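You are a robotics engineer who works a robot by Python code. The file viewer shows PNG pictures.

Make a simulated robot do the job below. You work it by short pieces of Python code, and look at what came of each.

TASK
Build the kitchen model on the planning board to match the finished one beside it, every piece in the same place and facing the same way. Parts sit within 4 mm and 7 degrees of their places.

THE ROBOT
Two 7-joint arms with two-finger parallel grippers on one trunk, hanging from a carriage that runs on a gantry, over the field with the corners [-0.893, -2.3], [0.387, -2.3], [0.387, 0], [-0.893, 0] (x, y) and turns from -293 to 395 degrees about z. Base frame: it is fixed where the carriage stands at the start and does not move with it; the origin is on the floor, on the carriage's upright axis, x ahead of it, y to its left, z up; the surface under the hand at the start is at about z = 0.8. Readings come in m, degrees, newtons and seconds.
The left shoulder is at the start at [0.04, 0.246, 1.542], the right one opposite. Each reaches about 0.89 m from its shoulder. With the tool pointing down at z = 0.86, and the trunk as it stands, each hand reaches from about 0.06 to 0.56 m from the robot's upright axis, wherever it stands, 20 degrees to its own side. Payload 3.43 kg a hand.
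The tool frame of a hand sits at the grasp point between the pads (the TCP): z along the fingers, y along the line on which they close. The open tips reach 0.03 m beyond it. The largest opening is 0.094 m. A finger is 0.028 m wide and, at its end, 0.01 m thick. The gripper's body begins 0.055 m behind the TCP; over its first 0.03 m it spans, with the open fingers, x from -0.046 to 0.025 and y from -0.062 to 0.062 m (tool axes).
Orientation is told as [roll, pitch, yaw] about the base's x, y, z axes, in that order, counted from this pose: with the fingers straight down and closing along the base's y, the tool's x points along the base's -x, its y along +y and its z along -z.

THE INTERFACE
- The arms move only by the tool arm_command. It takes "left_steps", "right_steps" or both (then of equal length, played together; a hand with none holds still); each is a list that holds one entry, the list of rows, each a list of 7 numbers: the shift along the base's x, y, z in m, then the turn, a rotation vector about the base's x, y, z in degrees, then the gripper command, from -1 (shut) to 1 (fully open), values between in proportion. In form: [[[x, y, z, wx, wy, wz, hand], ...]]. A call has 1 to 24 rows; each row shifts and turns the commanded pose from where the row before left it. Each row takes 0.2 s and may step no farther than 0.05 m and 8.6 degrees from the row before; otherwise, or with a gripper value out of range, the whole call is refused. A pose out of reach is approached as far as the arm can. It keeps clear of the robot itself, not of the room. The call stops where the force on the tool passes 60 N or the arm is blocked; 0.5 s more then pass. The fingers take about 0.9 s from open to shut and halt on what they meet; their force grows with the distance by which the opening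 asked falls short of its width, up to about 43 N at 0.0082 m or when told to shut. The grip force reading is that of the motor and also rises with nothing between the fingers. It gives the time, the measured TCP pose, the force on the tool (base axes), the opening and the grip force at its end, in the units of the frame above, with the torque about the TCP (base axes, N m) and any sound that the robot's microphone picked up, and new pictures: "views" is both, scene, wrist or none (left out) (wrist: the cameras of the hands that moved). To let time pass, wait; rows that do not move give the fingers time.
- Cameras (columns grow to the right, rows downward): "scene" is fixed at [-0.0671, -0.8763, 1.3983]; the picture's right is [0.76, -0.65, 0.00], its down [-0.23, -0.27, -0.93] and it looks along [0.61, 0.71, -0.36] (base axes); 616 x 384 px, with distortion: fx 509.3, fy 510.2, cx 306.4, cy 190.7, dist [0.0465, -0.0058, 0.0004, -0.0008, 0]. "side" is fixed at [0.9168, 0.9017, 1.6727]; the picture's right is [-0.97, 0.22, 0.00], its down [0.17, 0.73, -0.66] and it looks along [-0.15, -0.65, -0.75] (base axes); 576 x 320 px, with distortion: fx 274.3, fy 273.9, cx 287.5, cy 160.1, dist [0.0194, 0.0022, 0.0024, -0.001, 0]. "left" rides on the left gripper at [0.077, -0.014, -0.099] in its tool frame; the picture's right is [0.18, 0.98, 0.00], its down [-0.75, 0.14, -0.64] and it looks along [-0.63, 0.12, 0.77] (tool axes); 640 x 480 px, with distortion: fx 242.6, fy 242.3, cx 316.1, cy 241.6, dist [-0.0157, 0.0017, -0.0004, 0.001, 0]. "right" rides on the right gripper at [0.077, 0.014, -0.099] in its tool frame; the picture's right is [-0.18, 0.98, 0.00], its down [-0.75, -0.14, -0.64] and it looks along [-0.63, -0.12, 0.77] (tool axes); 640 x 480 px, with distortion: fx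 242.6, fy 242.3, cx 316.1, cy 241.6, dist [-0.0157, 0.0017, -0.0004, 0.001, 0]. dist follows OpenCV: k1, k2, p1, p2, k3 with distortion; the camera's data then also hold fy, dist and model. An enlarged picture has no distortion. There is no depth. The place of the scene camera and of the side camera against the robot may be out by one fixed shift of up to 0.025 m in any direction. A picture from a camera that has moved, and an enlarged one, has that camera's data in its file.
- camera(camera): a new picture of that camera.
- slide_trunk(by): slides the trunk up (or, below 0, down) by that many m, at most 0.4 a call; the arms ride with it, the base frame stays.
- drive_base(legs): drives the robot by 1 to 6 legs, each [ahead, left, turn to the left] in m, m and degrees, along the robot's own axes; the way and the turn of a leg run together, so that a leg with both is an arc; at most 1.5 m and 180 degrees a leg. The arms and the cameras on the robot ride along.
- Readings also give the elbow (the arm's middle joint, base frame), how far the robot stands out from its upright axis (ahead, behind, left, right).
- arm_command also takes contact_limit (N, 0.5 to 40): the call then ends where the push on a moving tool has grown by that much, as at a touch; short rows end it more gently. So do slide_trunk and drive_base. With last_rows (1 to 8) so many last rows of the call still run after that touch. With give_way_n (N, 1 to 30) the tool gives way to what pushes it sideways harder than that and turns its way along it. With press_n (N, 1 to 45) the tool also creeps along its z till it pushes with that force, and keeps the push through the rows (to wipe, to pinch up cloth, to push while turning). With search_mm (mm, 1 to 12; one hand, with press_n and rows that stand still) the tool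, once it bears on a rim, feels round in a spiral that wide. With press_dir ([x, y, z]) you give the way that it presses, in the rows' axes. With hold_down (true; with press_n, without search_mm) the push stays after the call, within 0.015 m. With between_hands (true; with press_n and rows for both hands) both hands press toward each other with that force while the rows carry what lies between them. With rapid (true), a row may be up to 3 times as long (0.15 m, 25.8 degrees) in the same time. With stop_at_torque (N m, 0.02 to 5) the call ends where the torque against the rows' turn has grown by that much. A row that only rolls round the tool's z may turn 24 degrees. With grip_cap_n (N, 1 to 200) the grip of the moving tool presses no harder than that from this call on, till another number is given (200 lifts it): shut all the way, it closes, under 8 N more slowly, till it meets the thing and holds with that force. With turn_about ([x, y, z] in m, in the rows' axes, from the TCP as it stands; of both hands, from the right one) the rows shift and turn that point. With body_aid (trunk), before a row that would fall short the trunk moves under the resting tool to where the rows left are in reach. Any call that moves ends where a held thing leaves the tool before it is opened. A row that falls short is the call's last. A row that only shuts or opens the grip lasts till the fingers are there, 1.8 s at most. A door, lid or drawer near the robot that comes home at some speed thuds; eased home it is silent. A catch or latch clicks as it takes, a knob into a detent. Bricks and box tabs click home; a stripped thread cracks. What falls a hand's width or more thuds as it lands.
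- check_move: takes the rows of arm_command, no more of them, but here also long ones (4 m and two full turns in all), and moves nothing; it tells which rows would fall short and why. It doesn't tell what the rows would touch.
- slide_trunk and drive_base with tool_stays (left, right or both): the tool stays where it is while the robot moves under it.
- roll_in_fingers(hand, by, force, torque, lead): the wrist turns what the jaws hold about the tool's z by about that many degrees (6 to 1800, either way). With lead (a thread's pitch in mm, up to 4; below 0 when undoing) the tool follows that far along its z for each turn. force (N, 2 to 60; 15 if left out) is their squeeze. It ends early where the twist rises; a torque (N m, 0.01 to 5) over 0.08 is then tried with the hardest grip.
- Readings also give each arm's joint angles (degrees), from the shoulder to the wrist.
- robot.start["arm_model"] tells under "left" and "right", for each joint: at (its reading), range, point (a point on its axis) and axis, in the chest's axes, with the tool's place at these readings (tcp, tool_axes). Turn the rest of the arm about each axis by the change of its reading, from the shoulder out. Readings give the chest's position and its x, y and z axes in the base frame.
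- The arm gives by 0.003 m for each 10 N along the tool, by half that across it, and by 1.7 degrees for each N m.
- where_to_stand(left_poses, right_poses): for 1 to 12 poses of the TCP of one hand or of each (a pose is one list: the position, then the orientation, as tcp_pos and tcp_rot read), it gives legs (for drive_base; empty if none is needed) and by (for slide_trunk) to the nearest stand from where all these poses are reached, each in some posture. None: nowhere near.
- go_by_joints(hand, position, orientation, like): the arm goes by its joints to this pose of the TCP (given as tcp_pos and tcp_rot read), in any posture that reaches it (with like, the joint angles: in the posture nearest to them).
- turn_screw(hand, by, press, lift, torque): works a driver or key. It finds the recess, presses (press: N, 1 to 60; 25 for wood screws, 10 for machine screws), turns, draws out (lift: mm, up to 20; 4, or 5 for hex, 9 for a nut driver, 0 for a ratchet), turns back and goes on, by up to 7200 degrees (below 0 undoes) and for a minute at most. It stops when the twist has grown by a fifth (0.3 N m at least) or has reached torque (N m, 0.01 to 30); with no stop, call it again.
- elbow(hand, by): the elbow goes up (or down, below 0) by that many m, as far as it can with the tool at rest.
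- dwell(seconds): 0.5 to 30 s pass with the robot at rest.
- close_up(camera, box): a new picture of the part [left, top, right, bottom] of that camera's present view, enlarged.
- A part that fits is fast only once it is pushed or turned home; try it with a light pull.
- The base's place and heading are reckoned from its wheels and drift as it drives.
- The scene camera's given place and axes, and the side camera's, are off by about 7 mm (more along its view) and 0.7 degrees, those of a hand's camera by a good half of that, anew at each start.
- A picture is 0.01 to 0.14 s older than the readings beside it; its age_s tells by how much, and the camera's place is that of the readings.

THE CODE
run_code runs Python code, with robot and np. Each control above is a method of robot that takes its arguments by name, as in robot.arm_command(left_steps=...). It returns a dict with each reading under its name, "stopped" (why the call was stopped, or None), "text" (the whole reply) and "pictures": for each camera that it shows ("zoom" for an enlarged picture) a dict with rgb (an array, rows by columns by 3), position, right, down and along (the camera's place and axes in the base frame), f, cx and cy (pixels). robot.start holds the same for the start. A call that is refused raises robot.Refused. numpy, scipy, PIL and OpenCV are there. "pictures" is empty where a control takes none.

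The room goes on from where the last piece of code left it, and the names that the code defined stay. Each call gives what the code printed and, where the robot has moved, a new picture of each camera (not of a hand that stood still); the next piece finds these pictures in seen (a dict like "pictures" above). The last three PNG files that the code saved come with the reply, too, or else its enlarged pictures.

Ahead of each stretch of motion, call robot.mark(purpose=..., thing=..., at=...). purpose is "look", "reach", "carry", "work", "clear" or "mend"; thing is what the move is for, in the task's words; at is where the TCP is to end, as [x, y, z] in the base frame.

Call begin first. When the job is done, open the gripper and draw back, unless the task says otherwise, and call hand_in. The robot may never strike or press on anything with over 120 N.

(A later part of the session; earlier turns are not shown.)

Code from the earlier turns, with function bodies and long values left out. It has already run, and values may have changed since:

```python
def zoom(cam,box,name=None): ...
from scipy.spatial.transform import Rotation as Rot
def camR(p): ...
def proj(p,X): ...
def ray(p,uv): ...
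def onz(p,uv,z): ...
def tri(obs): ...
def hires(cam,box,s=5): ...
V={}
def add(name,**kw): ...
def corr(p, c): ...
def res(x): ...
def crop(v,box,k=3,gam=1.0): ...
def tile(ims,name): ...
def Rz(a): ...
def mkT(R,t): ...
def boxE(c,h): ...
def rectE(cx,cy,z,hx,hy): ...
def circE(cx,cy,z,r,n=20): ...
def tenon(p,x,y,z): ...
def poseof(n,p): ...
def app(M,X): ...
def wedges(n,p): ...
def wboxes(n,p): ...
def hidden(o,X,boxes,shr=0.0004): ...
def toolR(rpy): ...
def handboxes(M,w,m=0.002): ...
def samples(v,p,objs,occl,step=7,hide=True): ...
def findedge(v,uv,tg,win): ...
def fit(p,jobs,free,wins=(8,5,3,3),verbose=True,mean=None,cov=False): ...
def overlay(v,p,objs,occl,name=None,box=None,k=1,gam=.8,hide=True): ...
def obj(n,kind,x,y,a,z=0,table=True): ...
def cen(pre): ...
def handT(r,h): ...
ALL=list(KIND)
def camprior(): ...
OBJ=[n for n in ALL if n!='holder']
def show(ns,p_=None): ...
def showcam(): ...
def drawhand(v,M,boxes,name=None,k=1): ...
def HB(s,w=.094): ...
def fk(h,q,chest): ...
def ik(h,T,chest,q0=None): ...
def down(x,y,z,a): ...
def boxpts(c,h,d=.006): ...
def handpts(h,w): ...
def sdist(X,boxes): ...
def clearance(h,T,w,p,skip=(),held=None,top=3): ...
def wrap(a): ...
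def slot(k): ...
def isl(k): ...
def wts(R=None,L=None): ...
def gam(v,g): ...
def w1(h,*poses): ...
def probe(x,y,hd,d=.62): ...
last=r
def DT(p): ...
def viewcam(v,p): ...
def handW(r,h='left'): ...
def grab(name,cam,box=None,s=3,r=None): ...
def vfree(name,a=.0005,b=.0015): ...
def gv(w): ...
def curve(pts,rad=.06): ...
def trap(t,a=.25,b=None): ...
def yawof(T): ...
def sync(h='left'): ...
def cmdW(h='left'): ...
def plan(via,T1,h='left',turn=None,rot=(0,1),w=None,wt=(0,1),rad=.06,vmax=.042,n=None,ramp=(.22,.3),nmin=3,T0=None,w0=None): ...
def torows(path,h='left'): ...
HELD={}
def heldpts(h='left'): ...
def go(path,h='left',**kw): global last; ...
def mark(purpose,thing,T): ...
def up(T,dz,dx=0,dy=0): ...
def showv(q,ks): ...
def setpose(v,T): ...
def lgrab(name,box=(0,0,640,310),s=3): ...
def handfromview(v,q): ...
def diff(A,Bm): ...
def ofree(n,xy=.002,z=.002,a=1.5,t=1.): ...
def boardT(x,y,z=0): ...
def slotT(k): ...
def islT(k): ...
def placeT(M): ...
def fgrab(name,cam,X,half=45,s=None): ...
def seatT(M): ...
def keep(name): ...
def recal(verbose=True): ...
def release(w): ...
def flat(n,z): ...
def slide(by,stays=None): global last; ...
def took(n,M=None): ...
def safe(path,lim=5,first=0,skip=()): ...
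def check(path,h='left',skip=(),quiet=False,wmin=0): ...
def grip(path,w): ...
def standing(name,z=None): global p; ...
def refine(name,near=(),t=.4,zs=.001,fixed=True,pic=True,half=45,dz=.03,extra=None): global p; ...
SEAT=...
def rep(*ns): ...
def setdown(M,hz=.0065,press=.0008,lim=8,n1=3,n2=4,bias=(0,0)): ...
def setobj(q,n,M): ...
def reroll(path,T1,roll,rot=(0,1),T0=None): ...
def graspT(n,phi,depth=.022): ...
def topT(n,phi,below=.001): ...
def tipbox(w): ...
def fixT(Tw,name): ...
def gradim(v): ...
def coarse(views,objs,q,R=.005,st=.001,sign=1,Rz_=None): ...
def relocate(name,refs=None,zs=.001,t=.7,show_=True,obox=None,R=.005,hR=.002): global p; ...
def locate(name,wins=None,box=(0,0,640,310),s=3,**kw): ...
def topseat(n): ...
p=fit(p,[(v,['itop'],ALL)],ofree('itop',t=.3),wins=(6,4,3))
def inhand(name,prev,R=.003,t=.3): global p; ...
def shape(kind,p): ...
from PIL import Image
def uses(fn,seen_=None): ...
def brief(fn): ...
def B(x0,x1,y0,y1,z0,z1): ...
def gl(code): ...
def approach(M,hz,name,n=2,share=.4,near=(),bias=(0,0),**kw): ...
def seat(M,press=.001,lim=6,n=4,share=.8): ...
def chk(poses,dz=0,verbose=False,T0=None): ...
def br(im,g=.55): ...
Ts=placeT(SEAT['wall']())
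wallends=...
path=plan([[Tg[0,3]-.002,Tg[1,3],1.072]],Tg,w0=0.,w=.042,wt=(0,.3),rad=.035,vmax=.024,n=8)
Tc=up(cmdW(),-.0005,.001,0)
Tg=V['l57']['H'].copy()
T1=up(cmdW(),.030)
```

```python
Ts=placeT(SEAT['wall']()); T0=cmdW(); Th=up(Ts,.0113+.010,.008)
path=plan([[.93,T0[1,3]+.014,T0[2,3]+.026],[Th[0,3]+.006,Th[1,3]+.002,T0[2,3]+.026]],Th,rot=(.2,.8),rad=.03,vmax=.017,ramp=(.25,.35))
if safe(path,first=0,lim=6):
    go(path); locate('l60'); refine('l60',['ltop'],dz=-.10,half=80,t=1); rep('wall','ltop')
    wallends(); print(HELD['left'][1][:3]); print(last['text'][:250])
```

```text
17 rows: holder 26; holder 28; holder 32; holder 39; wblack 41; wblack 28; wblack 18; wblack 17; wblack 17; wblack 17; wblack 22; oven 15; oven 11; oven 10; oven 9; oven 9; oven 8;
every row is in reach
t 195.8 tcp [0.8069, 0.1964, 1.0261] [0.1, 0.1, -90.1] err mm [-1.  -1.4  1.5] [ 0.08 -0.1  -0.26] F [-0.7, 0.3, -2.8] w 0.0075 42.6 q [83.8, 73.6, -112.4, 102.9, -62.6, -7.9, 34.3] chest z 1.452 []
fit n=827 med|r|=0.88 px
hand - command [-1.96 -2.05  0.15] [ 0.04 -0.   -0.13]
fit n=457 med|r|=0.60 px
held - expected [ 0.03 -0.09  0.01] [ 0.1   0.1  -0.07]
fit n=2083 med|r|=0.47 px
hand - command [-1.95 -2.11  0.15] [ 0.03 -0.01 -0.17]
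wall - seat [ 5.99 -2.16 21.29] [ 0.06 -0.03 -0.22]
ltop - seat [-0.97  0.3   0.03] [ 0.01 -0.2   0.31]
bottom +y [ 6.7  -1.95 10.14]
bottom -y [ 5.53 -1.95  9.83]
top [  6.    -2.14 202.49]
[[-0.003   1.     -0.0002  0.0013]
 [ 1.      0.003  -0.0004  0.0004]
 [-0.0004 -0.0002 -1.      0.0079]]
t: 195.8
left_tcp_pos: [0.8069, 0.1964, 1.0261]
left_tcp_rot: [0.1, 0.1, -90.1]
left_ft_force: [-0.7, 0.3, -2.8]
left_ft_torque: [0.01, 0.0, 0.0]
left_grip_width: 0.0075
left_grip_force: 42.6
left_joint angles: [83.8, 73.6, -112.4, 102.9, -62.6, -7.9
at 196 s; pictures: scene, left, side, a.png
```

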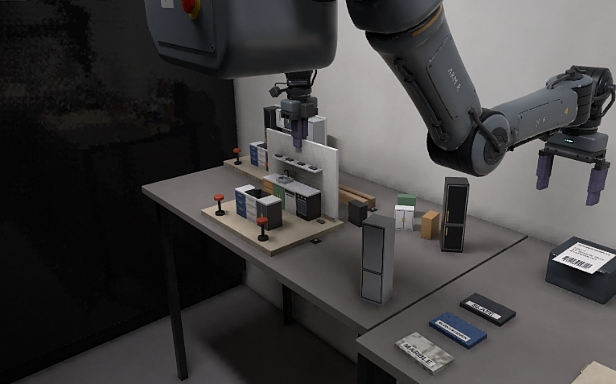

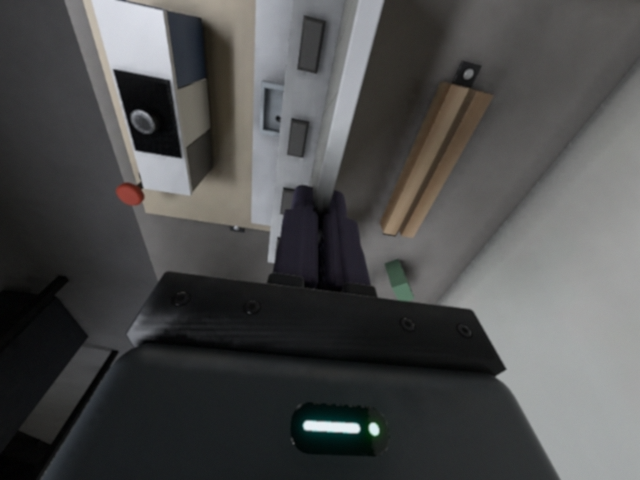

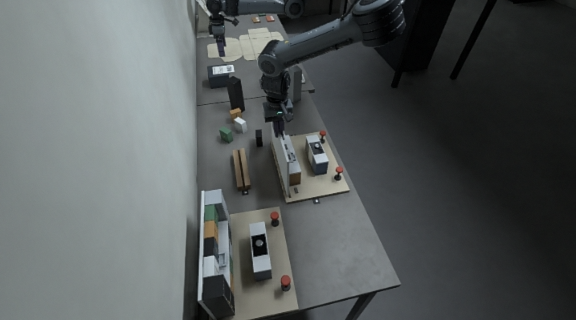

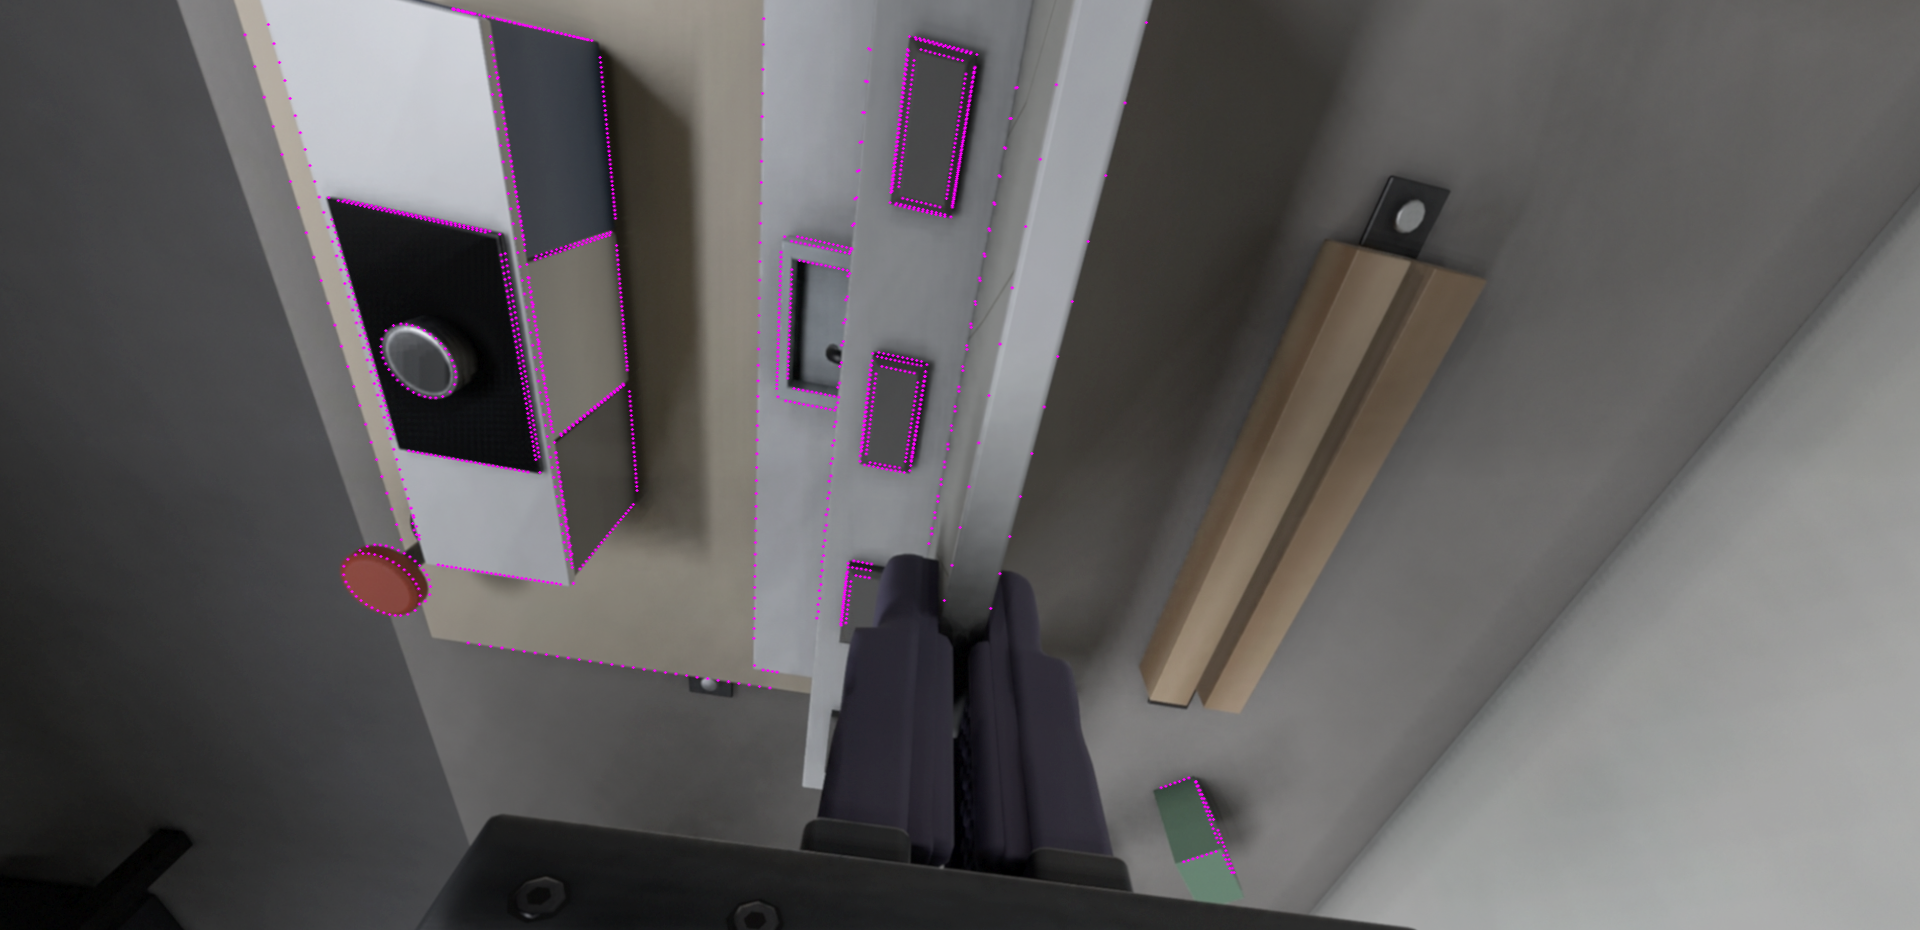

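```python
Ta=up(seatT(SEAT['wall']()),.0113+.0030,.0006,-.0005)
go(plan([],Ta,n=3,ramp=(.1,.3)),contact_limit=5)
def wallcheck(name):
    global p
    locate(name); v=V[name]
    Xa=app(boardT(p['slx'],0,0),np.array([0,.145,0.005])); Xb=app(boardT(p['slx'],0,0),np.array([0,-.145,0.005]))
    a_=fgrab('fs','scene',Xb,16); b_=fgrab('fd','side',Xa,14)
    refine(name,['ltop'],dz=-.10,half=80,t=1,pic=False); wallends()
    tile([overlay(a_,p,OBJ,ALL,k=2.5),overlay(b_,p,OBJ,ALL,k=2.5)],'b.png')
    return a_,b_
a_,b_=wallcheck('l61'); print(last['text'][:250])
```

```text
t 196.9 tcp [0.8021, 0.1998, 1.0184] [0.1, -0.1, -89.6] err mm [-0.4  0.3  0.8] [-0.06 -0.13  0.02] F [0.7, 1.1, 0.2] w 0.0075 43.2 q [82.7, 74.1, -112.6, 103.0, -61.2, -8.4, 34.3] chest z 1.4521 []
fit n=826 med|r|=0.89 px
hand - command [-1.41 -2.34  0.21] [ 0.01 -0.17  0.11]
fit n=450 med|r|=0.58 px
held - expected [ 0.29 -0.27 -1.01] [-0.05  0.31 -0.04]
fit n=2070 med|r|=0.49 px
hand - command [-1.48 -2.16  0.31] [-0.02 -0.2   0.13]
bottom +y [ 0.87 -1.    2.48]
bottom -y [ 2.41 -1.    3.16]
top [  1.14  -0.57 195.32]
t: 196.9
left_tcp_pos: [0.8021, 0.1998, 1.0184]
left_tcp_rot: [0.1, -0.1, -89.6]
left_ft_force: [0.7, 1.1, 0.2]
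left_ft_torque: [-0.06, -0.01, -0.01]
left_grip_width: 0.0075
left_grip_force: 43.2
left_joint angles: [82.7, 74.1, -112.6, 103.0, -61.2,
at 197 s; pictures: scene, left, side, a.png
```

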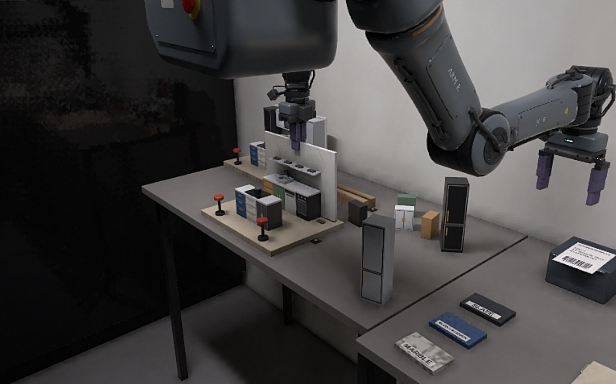

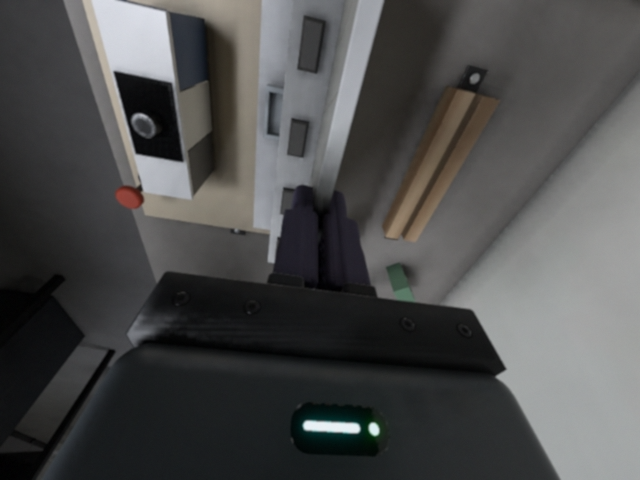

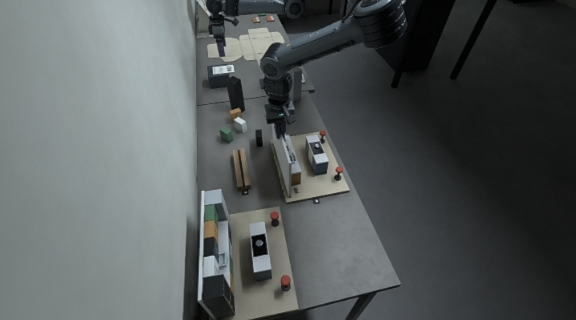

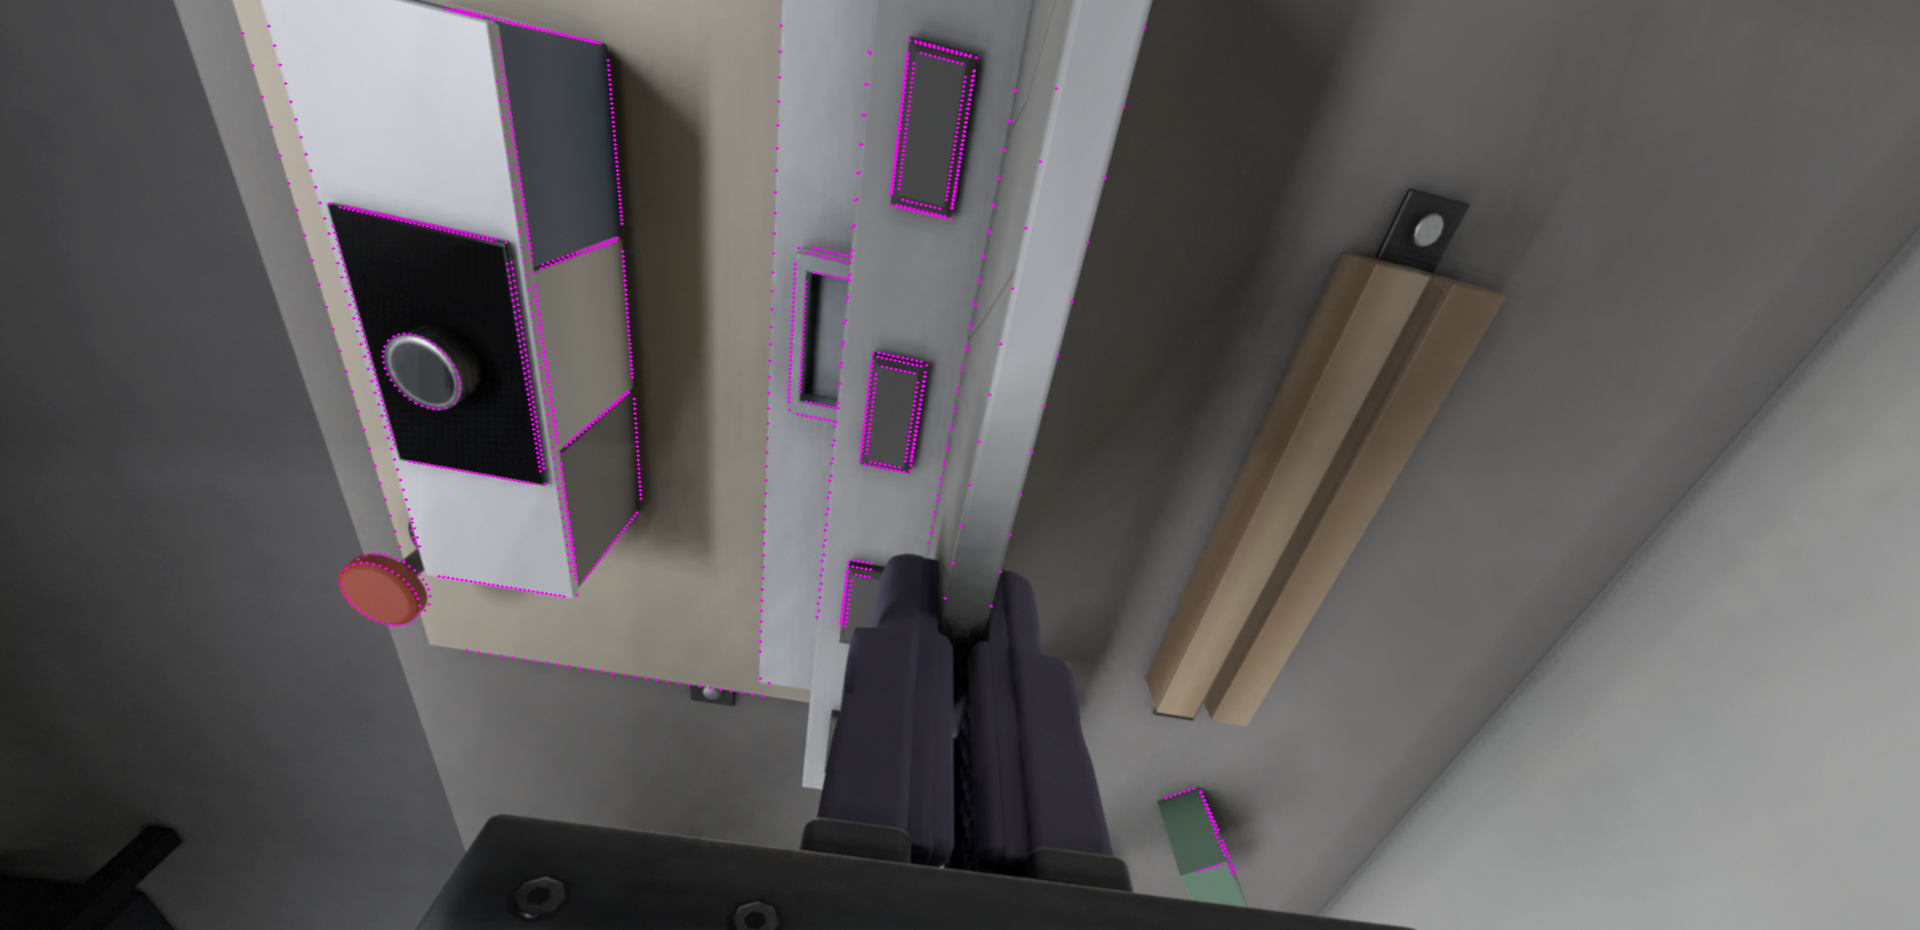

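```python
def zoomsave(cam,box,fn,g=.75,k=2):
    z_=robot.close_up(camera=cam,box=box)['pictures']['zoom']['rgb']
    Image.fromarray(br(z_,g)).resize((z_.shape[1]*k,z_.shape[0]*k),Image.LANCZOS).save(fn)
zoomsave('scene',[305,200,353,230],'a.png'); zoomsave('side',[278,180,308,205],'b.png'); zoomsave('scene',[262,150,326,190],'c.png')
```

```text
at 197 s; pictures: a.png, b.png, c.png
```

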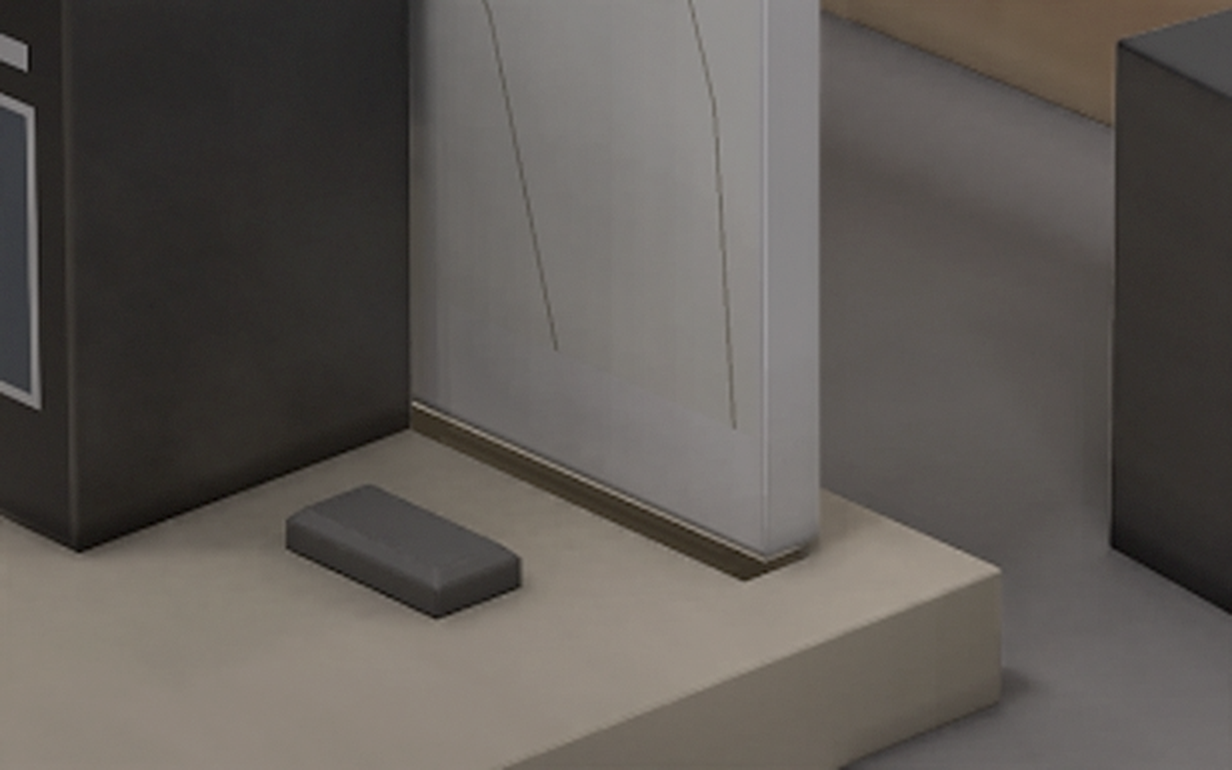

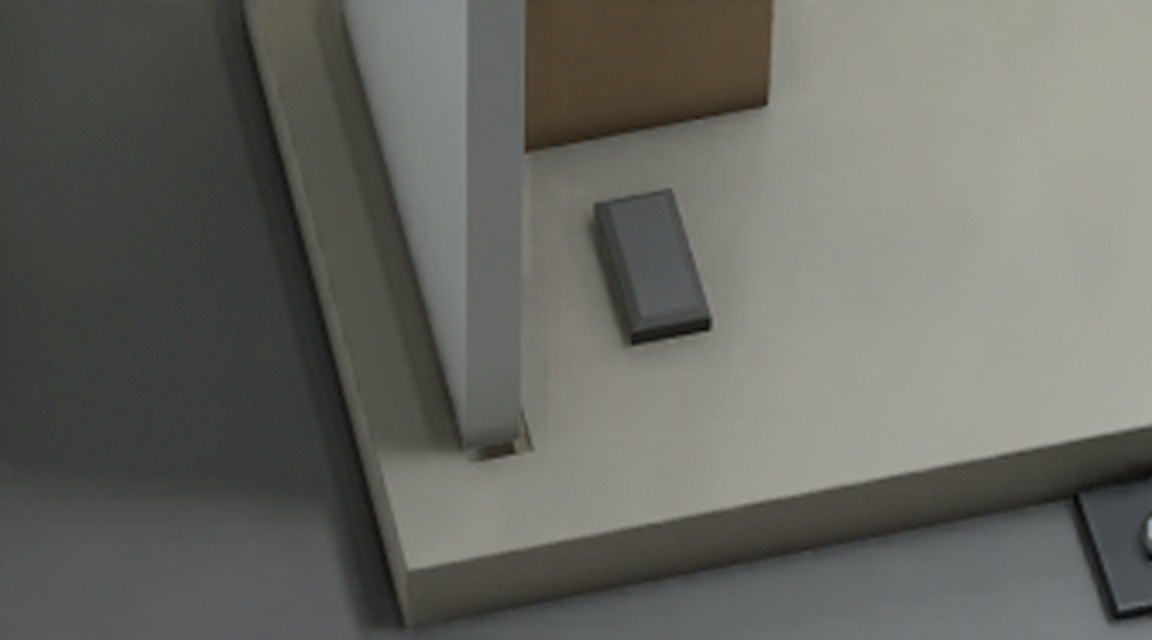

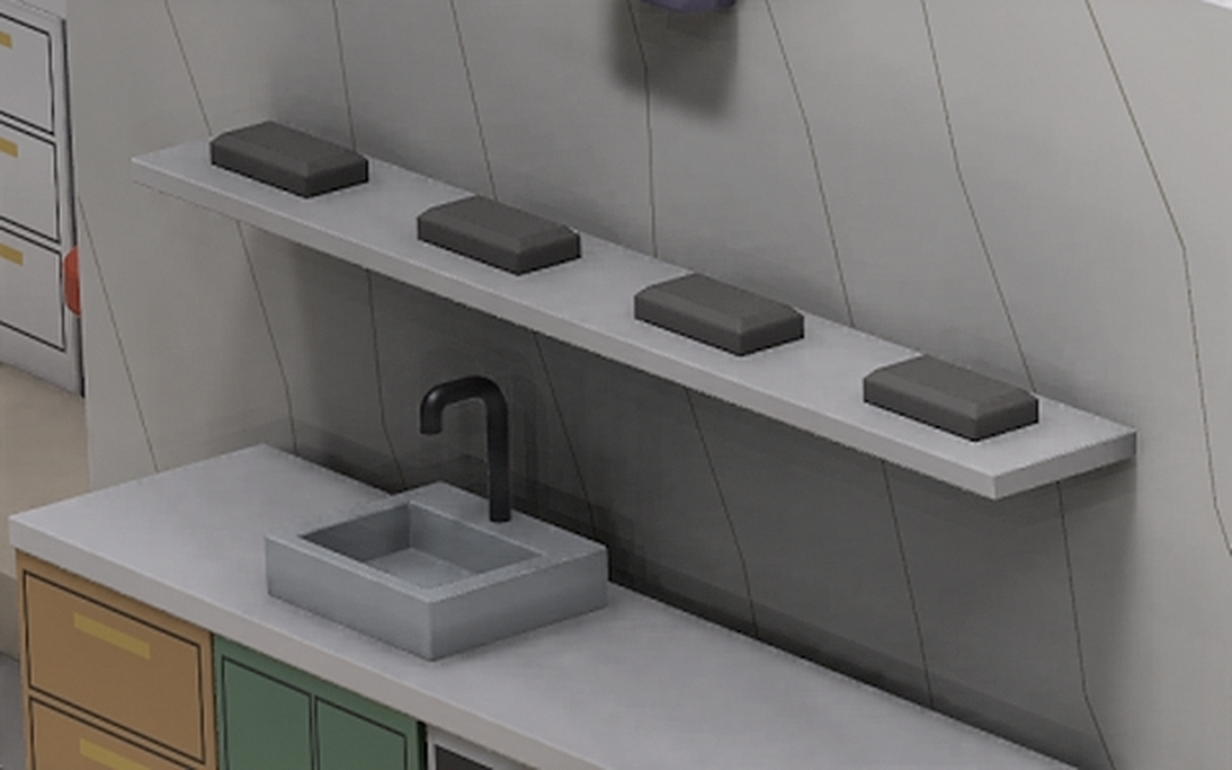

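```python
r=robot.dwell(seconds=.5); print(r['text'][:330])
Image.fromarray(overlay(a_,p,OBJ,ALL,k=2.)).save('a.png'); Image.fromarray(overlay(b_,p,OBJ,ALL,k=2.)).save('b.png')
```

```text
t: 197.4
left_tcp_pos: [0.8022, 0.1996, 1.0185]
left_tcp_rot: [0.0, 0.0, -89.6]
left_ft_force: [1.0, 0.6, 0.2]
left_mean force: [0.06, 0.76, -0.25]
left_ft_torque: [-0.07, -0.02, 0.03]
left_grip_width: 0.0075
left_grip_force: 42.8
left_joint angles: [82.7, 74.0, -112.6, 103.0, -61.3, -8.4, 34.4]
left_elbow: [0.5973, 0.3371, 1.42
at 197 s; pictures: scene, side, a.png, b.png
```

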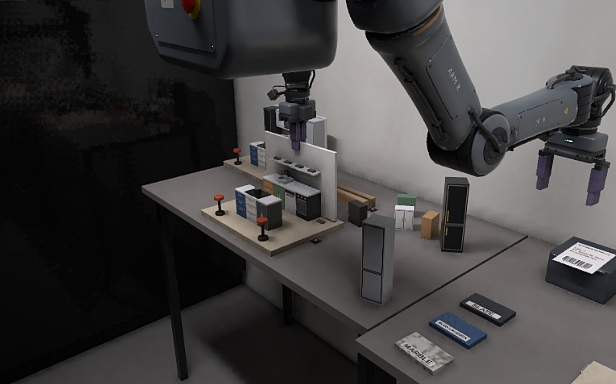

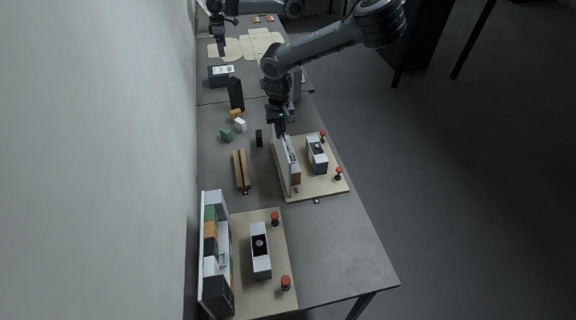

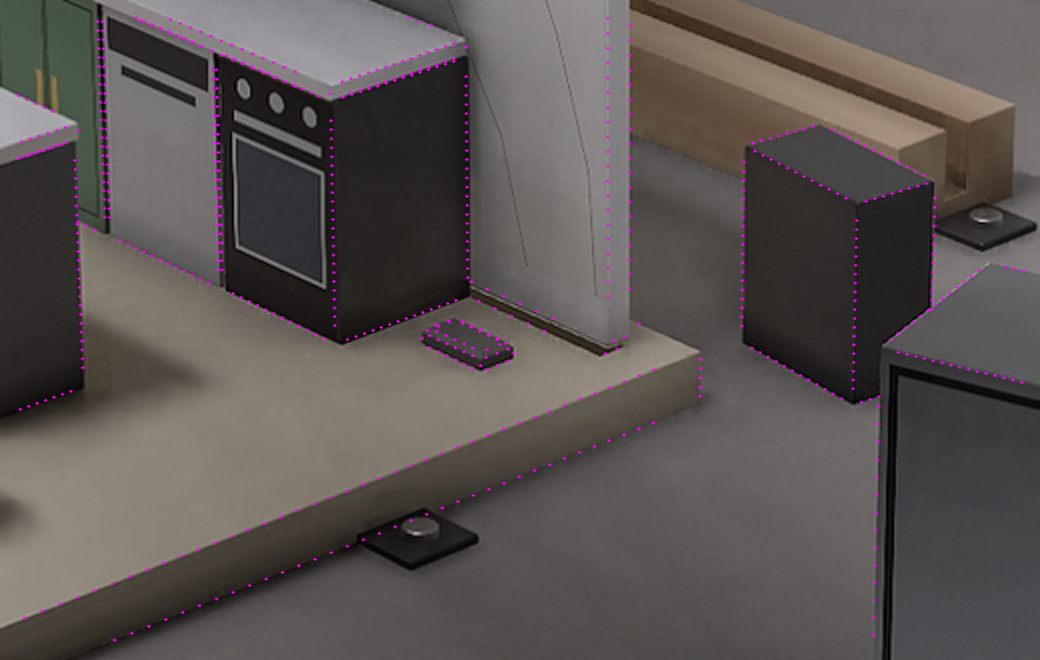

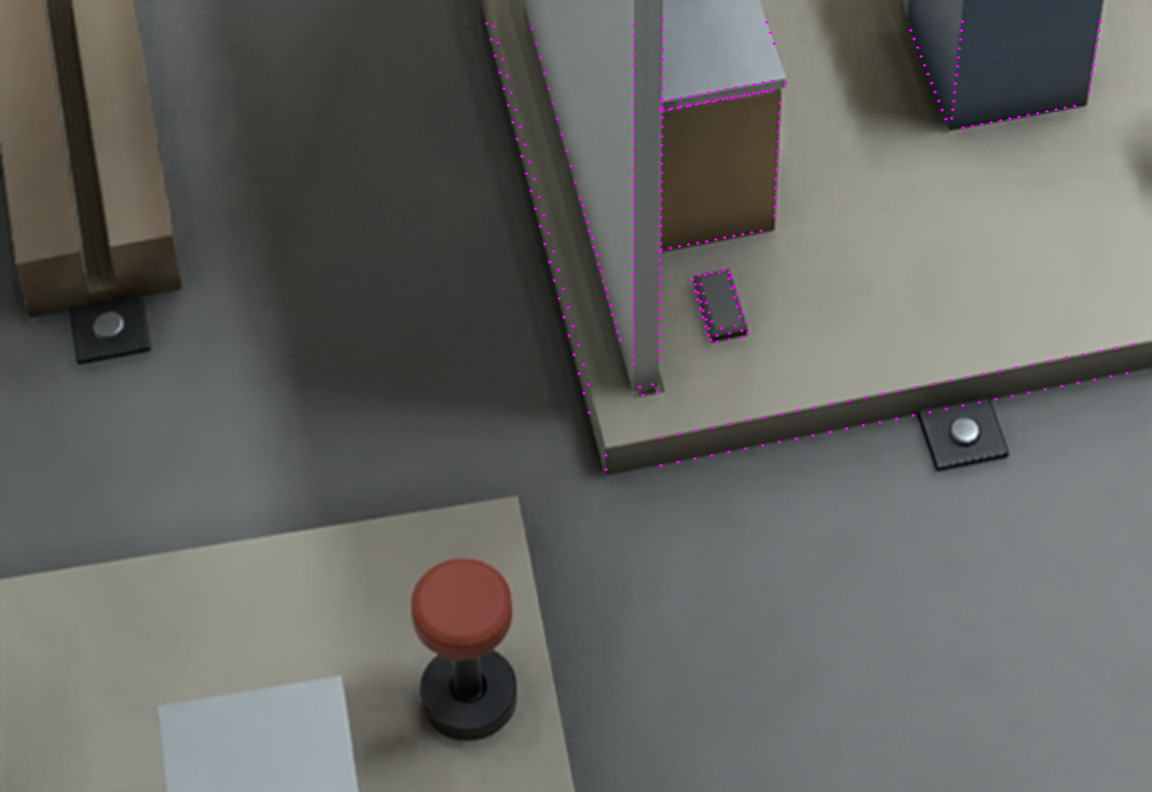

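```python
T0=cmdW(); T1=up(T0,0,-.0014,.0008); T1[:3,:3]=Rz(-.32)@T1[:3,:3]; T2=up(T1,-.0150)
go(plan([],T1,n=2)+plan([],T2,n=5,T0=T1,ramp=(.1,.4)),contact_limit=10)
a_,b_=wallcheck('l62'); rep('wall','ltop'); print(last['text'][:250]); print(HELD['left'][1][:3])
zoomsave('scene',[305,200,353,230],'b.png'); zoomsave('side',[278,180,308,205],'c.png')
```

```text
t: 199.0
left_tcp_pos: [0.8003, 0.1972, 1.0162]
left_tcp_rot: [0.3, 0.1, -89.8]
left_ft_force: [0.9, -1.7, -1.9]
left_ft_torque: [-0.08, -0.09, -0.03]
left_grip_width: 0.0075
left_grip_force: 43.3
left_joint angles: [82.1, 74.2, -112.4, 103.4, -60.9, -9.1, 34.2]
left_elbow: [0.5977, 0.3403, 1.4228]
right_tcp_pos: [0.9598, -0.4667, 1.0323]
right_tcp_rot: [0.1, 0.0, -6.8]
right_ft_force: [-0.6, 0.0, 0.5]
right_ft_torque: [0.03, 0.01, -0.02]
right_grip_width: 0.0942
right_grip_force: 0.1
right_joint angles: [34.0, -3.2, -3.2, 66.1, -5.2, -100.2, 9.6]
right_elbow: [0.5944, -0.4575, 1.1892]
left joints allow a turn about the tool's z of: [210.0, -140.0]
trunk travel left (down, up): [-0.605, 0.176]
robot x, y, heading: [0.3747, -0.2033, -6.8]
stands out: [0.66, 0.094, 0.636, 0.307]
chest position: [0.3721, -0.2033, 1.4519]
chest axes: [[0.9929, -0.1186, 0.0001], [0.1186, 0.9929, -0.0005], [-0.0001, 0.0005, 1.0]]
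stops so far: 1
stopped in row 5 (left hand): the force on the tool changed by as much as was asked; the commanded pose now lies on the row's line, as far along as the tool got
t 199.0 tcp [0.8003, 0.1972, 1.0162] [0.3, 0.1, -89.8] err mm [0. 0. 0.] [0. 0. 0.] F [0.9, -1.7, -1.9] w 0.0075 43.3 q [82.1, 74.2, -112.4, 103.4, -60.9, -9.1, 34.2] chest z 1.4519 []
fit n=842 med|r|=0.87 px
hand - command [-1.6  -0.61 -0.89] [-0.06 -0.06  0.09]
fit n=457 med|r|=0.59 px
held - expected [ 0.3   0.33 -0.16] [ 0.3   0.36 -0.03]
fit n=2078 med|r|=0.50 px
hand - command [-1.62 -0.42 -1.09] [-0.12 -0.05  0.12]
bottom +y [-0.65  1.78  2.83]
bottom -y [-0.25  1.83 -2.18]
top [ -1.15  -1.35 192.8 ]
wall - seat [-1.16 -1.35 11.6 ] [ 0.94 -0.21  0.07]
ltop - seat [-1.01  0.22 -0.04] [ 0.01 -0.2   0.29]
t: 199.0
left_tcp_pos: [0.8003, 0.1972, 1.0162]
left_tcp_rot: [0.3, 0.1, -89.8]
left_ft_force: [0.9, -1.7, -1.9]
left_ft_torque: [-0.08, -0.09, -0.03]
left_grip_width: 0.0075
left_grip_force: 43.3
left_joint angles: [82.1, 74.2, -112.4, 103.4, -60.9,
[[-0.0036  0.9999 -0.0167  0.001 ]
 [ 1.      0.0037  0.0024  0.0005]
 [ 0.0025 -0.0167 -0.9999  0.008 ]]
at 199 s; pictures: scene, side, a.png, b.png, c.png
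```

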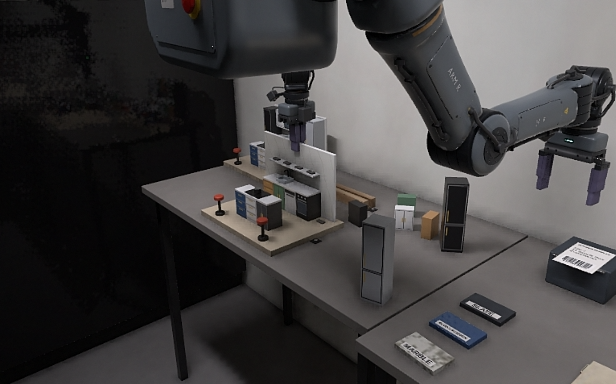

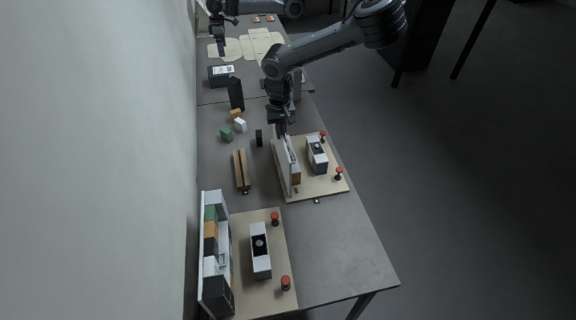

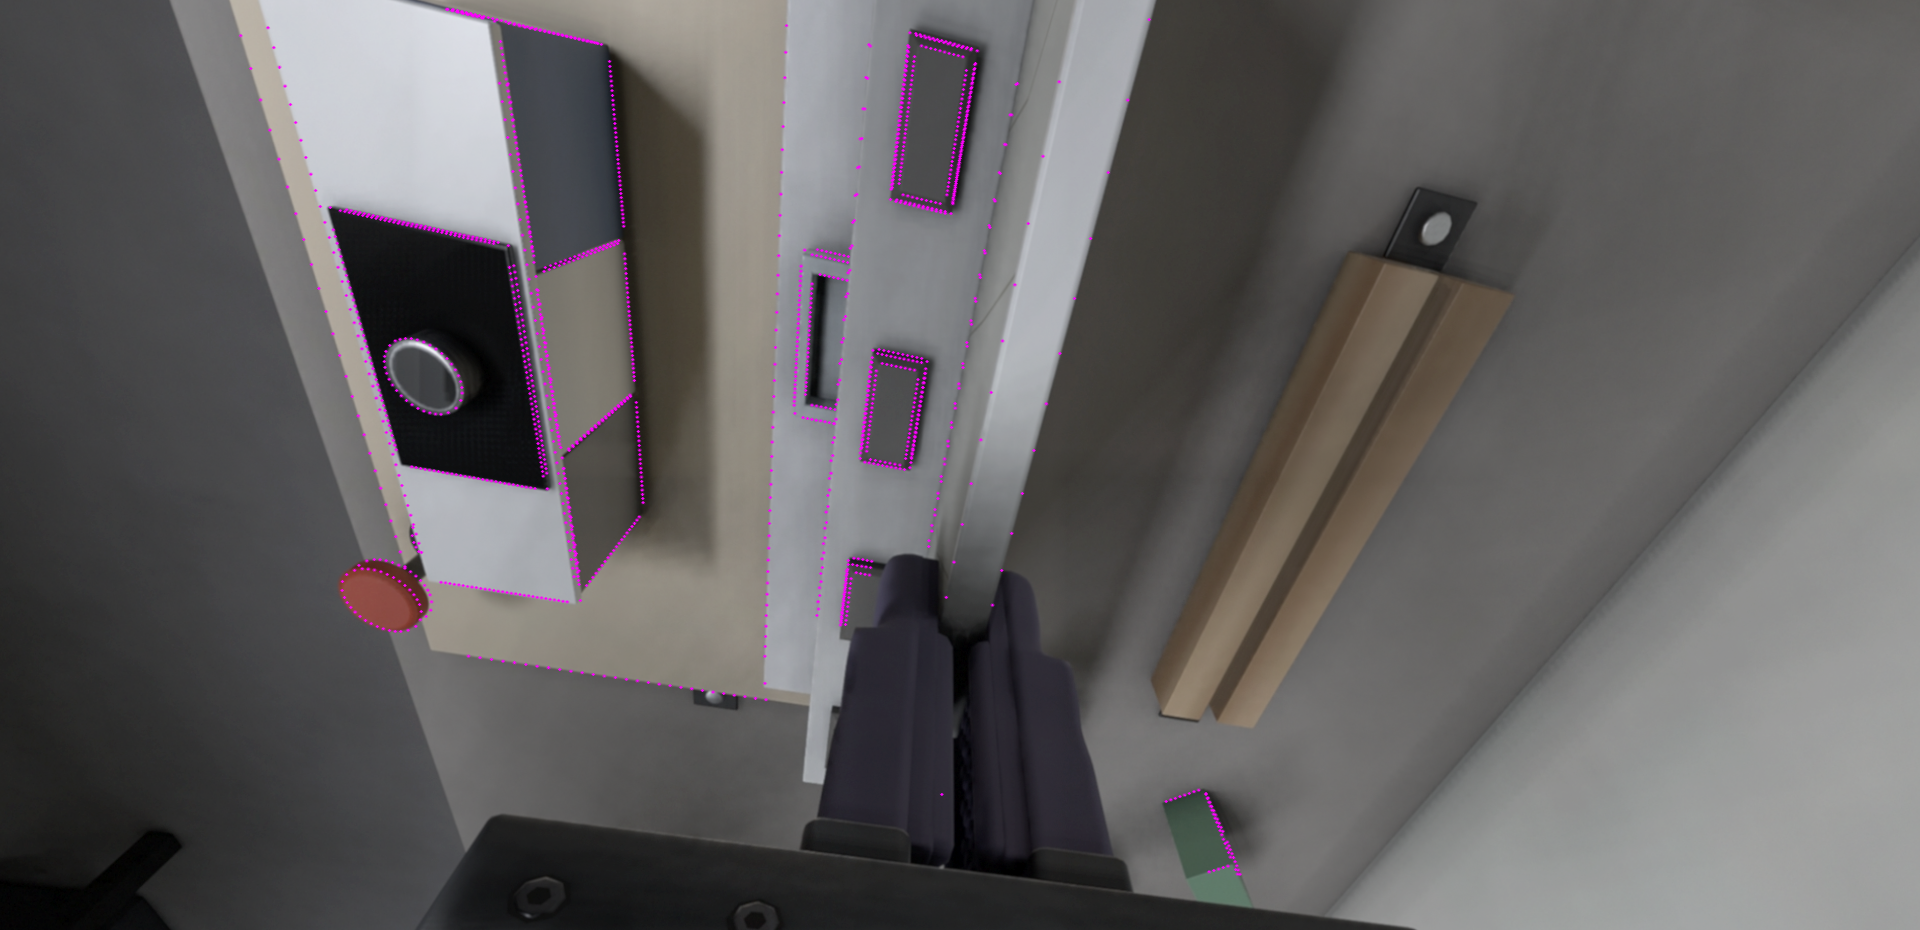

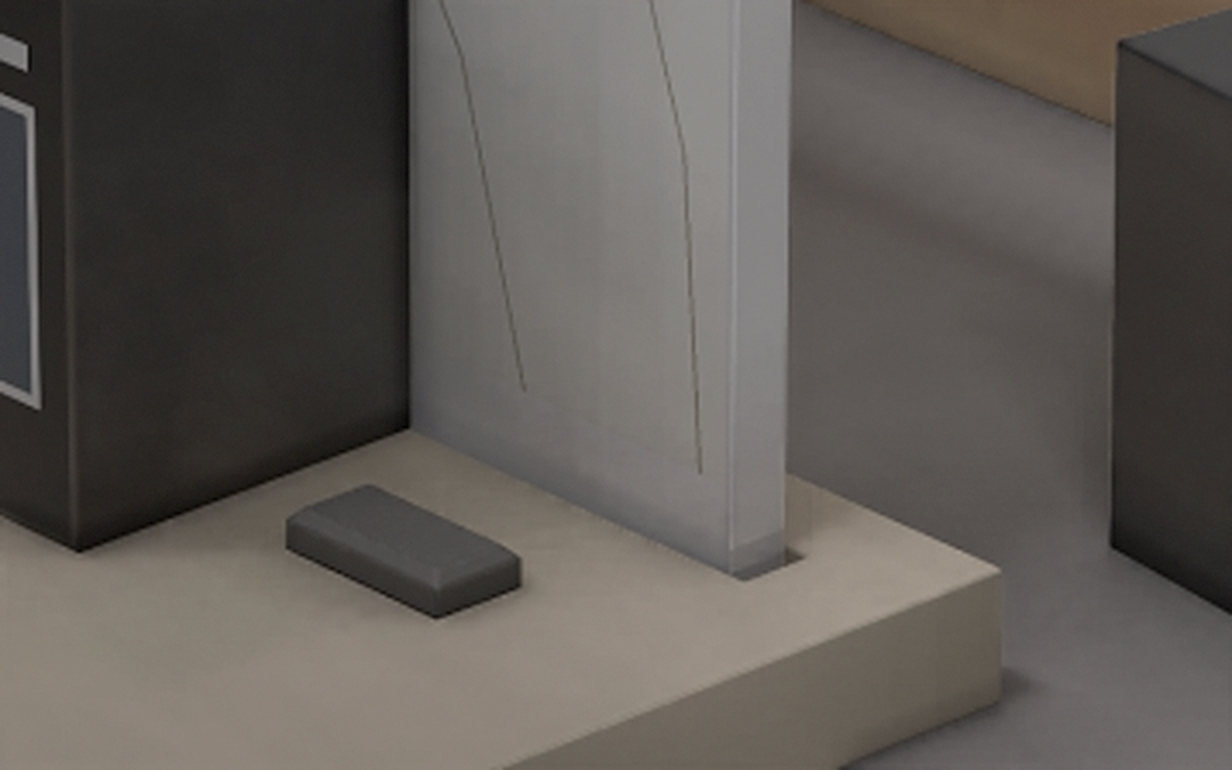

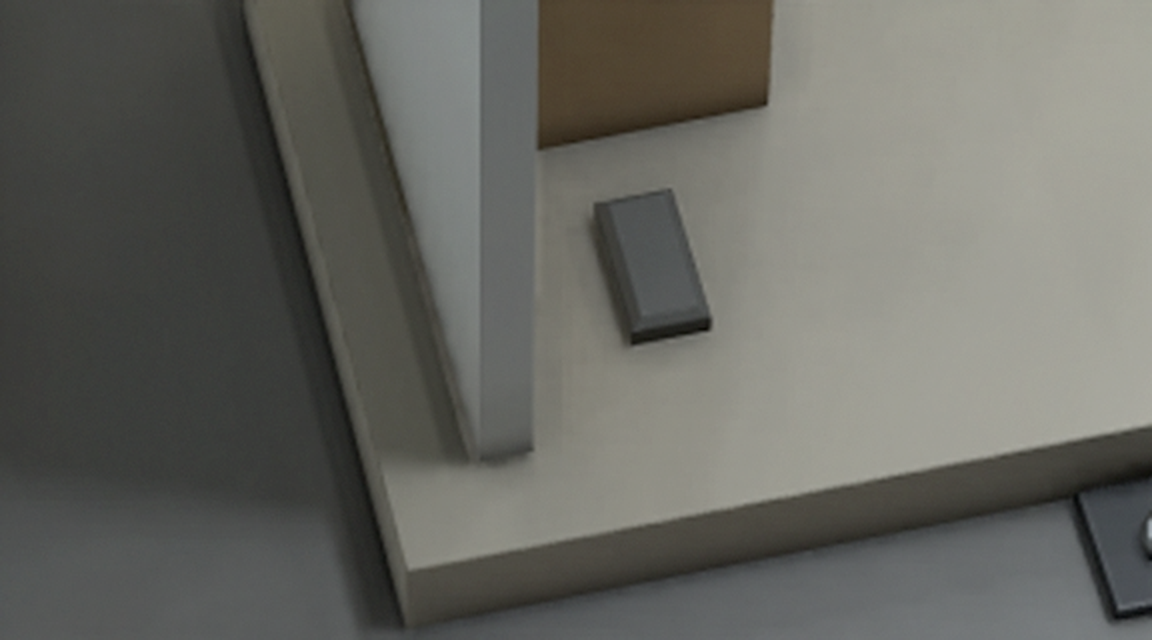

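```python
def about(T,X,rv,d=(0,0,0)):
    R_=Rot.from_rotvec(np.radians(rv)).as_matrix(); return mkT(R_@T[:3,:3],X+R_@(T[:3,3]-X)+np.array(d))
T0=cmdW(); T1=up(T0,.0003,.0009,-.0022); T2=up(T1,-.0045)
Xb=app(T2@HELD['left'][1],np.array([0,0,-p['Wh']]))
T3=about(T2,Xb,[-.9,.1,0],[0,0,-.0082])
mark('mend','wall panel',T3)
go(plan([],T1,n=2)+plan([],T2,n=2,T0=T1,ramp=(.1,.01))+plan([],T3,n=4,T0=T2,ramp=(.01,.4)),contact_limit=9)
a_,b_=wallcheck('l63'); rep('wall','ltop'); print(last['text'][:250]); print(HELD['left'][1][:3])
zoomsave('scene',[305,200,353,230],'b.png'); zoomsave('side',[278,180,308,205],'c.png')
```

```text
t: 200.6
left_tcp_pos: [0.8001, 0.195, 1.015]
left_tcp_rot: [0.1, 0.4, -89.9]
left_ft_force: [-0.1, 0.5, -1.4]
left_ft_torque: [0.09, -0.02, -0.02]
left_grip_width: 0.0075
left_grip_force: 43.3
left_joint angles: [81.7, 73.6, -112.2, 103.1, -61.0, -9.2, 34.6]
left_elbow: [0.5995, 0.337, 1.4236]
right_tcp_pos: [0.9598, -0.4665, 1.0322]
right_tcp_rot: [0.1, 0.0, -6.8]
right_ft_force: [0.4, 0.6, -0.8]
right_ft_torque: [-0.01, 0.0, -0.01]
right_grip_width: 0.0942
right_grip_force: 0.2
right_joint angles: [34.0, -3.2, -3.1, 66.1, -5.2, -100.2, 9.6]
right_elbow: [0.5944, -0.4575, 1.1892]
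left joints allow a turn about the tool's z of: [210.0, -140.0]
trunk travel left (down, up): [-0.605, 0.176]
robot x, y, heading: [0.3747, -0.2034, -6.8]
stands out: [0.66, 0.094, 0.635, 0.307]
chest position: [0.3721, -0.2031, 1.4519]
chest axes: [[0.9929, -0.1186, 0.0001], [0.1186, 0.9929, -0.0002], [0.0, 0.0002, 1.0]]
stops so far: 1
stopped in row 6 (left hand): the force on the tool changed by as much as was asked; the commanded pose now lies on the row's line, as far along as the tool got
t 200.6 tcp [0.8001, 0.195, 1.015] [0.1, 0.4, -89.9] err mm [0. 0. 0.] [0. 0. 0.] F [-0.1, 0.5, -1.4] w 0.0075 43.3 q [81.7, 73.6, -112.2, 103.1, -61.0, -9.2, 34.6] chest z 1.4519 []
fit n=831 med|r|=0.88 px
hand - command [-0.53 -0.45 -1.77] [-0.12 -0.1   0.18]
fit n=466 med|r|=0.59 px
held - expected [-0.01 -0.07  0.45] [0.22 0.06 0.03]
fit n=2051 med|r|=0.50 px
hand - command [-0.54 -0.34 -1.95] [-0.16 -0.09  0.2 ]
bottom +y [-0.52  0.86  2.01]
bottom -y [-0.02  0.94 -4.79]
top [ -0.3   -3.38 191.06]
wall - seat [-0.32 -3.38  9.86] [ 1.27 -0.02  0.09]
ltop - seat [-1.02  0.24 -0.03] [ 0.01 -0.2   0.28]
t: 200.6
left_tcp_pos: [0.8001, 0.195, 1.015]
left_tcp_rot: [0.1, 0.4, -89.9]
left_ft_force: [-0.1, 0.5, -1.4]
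left_ft_torque: [0.09, -0.02, -0.02]
left_grip_width: 0.0075
left_grip_force: 43.3
left_joint angles: [81.7, 73.6, -112.2, 103.1, -61.0, -9
[[-0.0029  0.9998 -0.018   0.0011]
 [ 1.      0.003   0.003   0.0005]
 [ 0.003  -0.018  -0.9998  0.0077]]
at 201 s; pictures: scene, side, a.png, b.png, c.png
```

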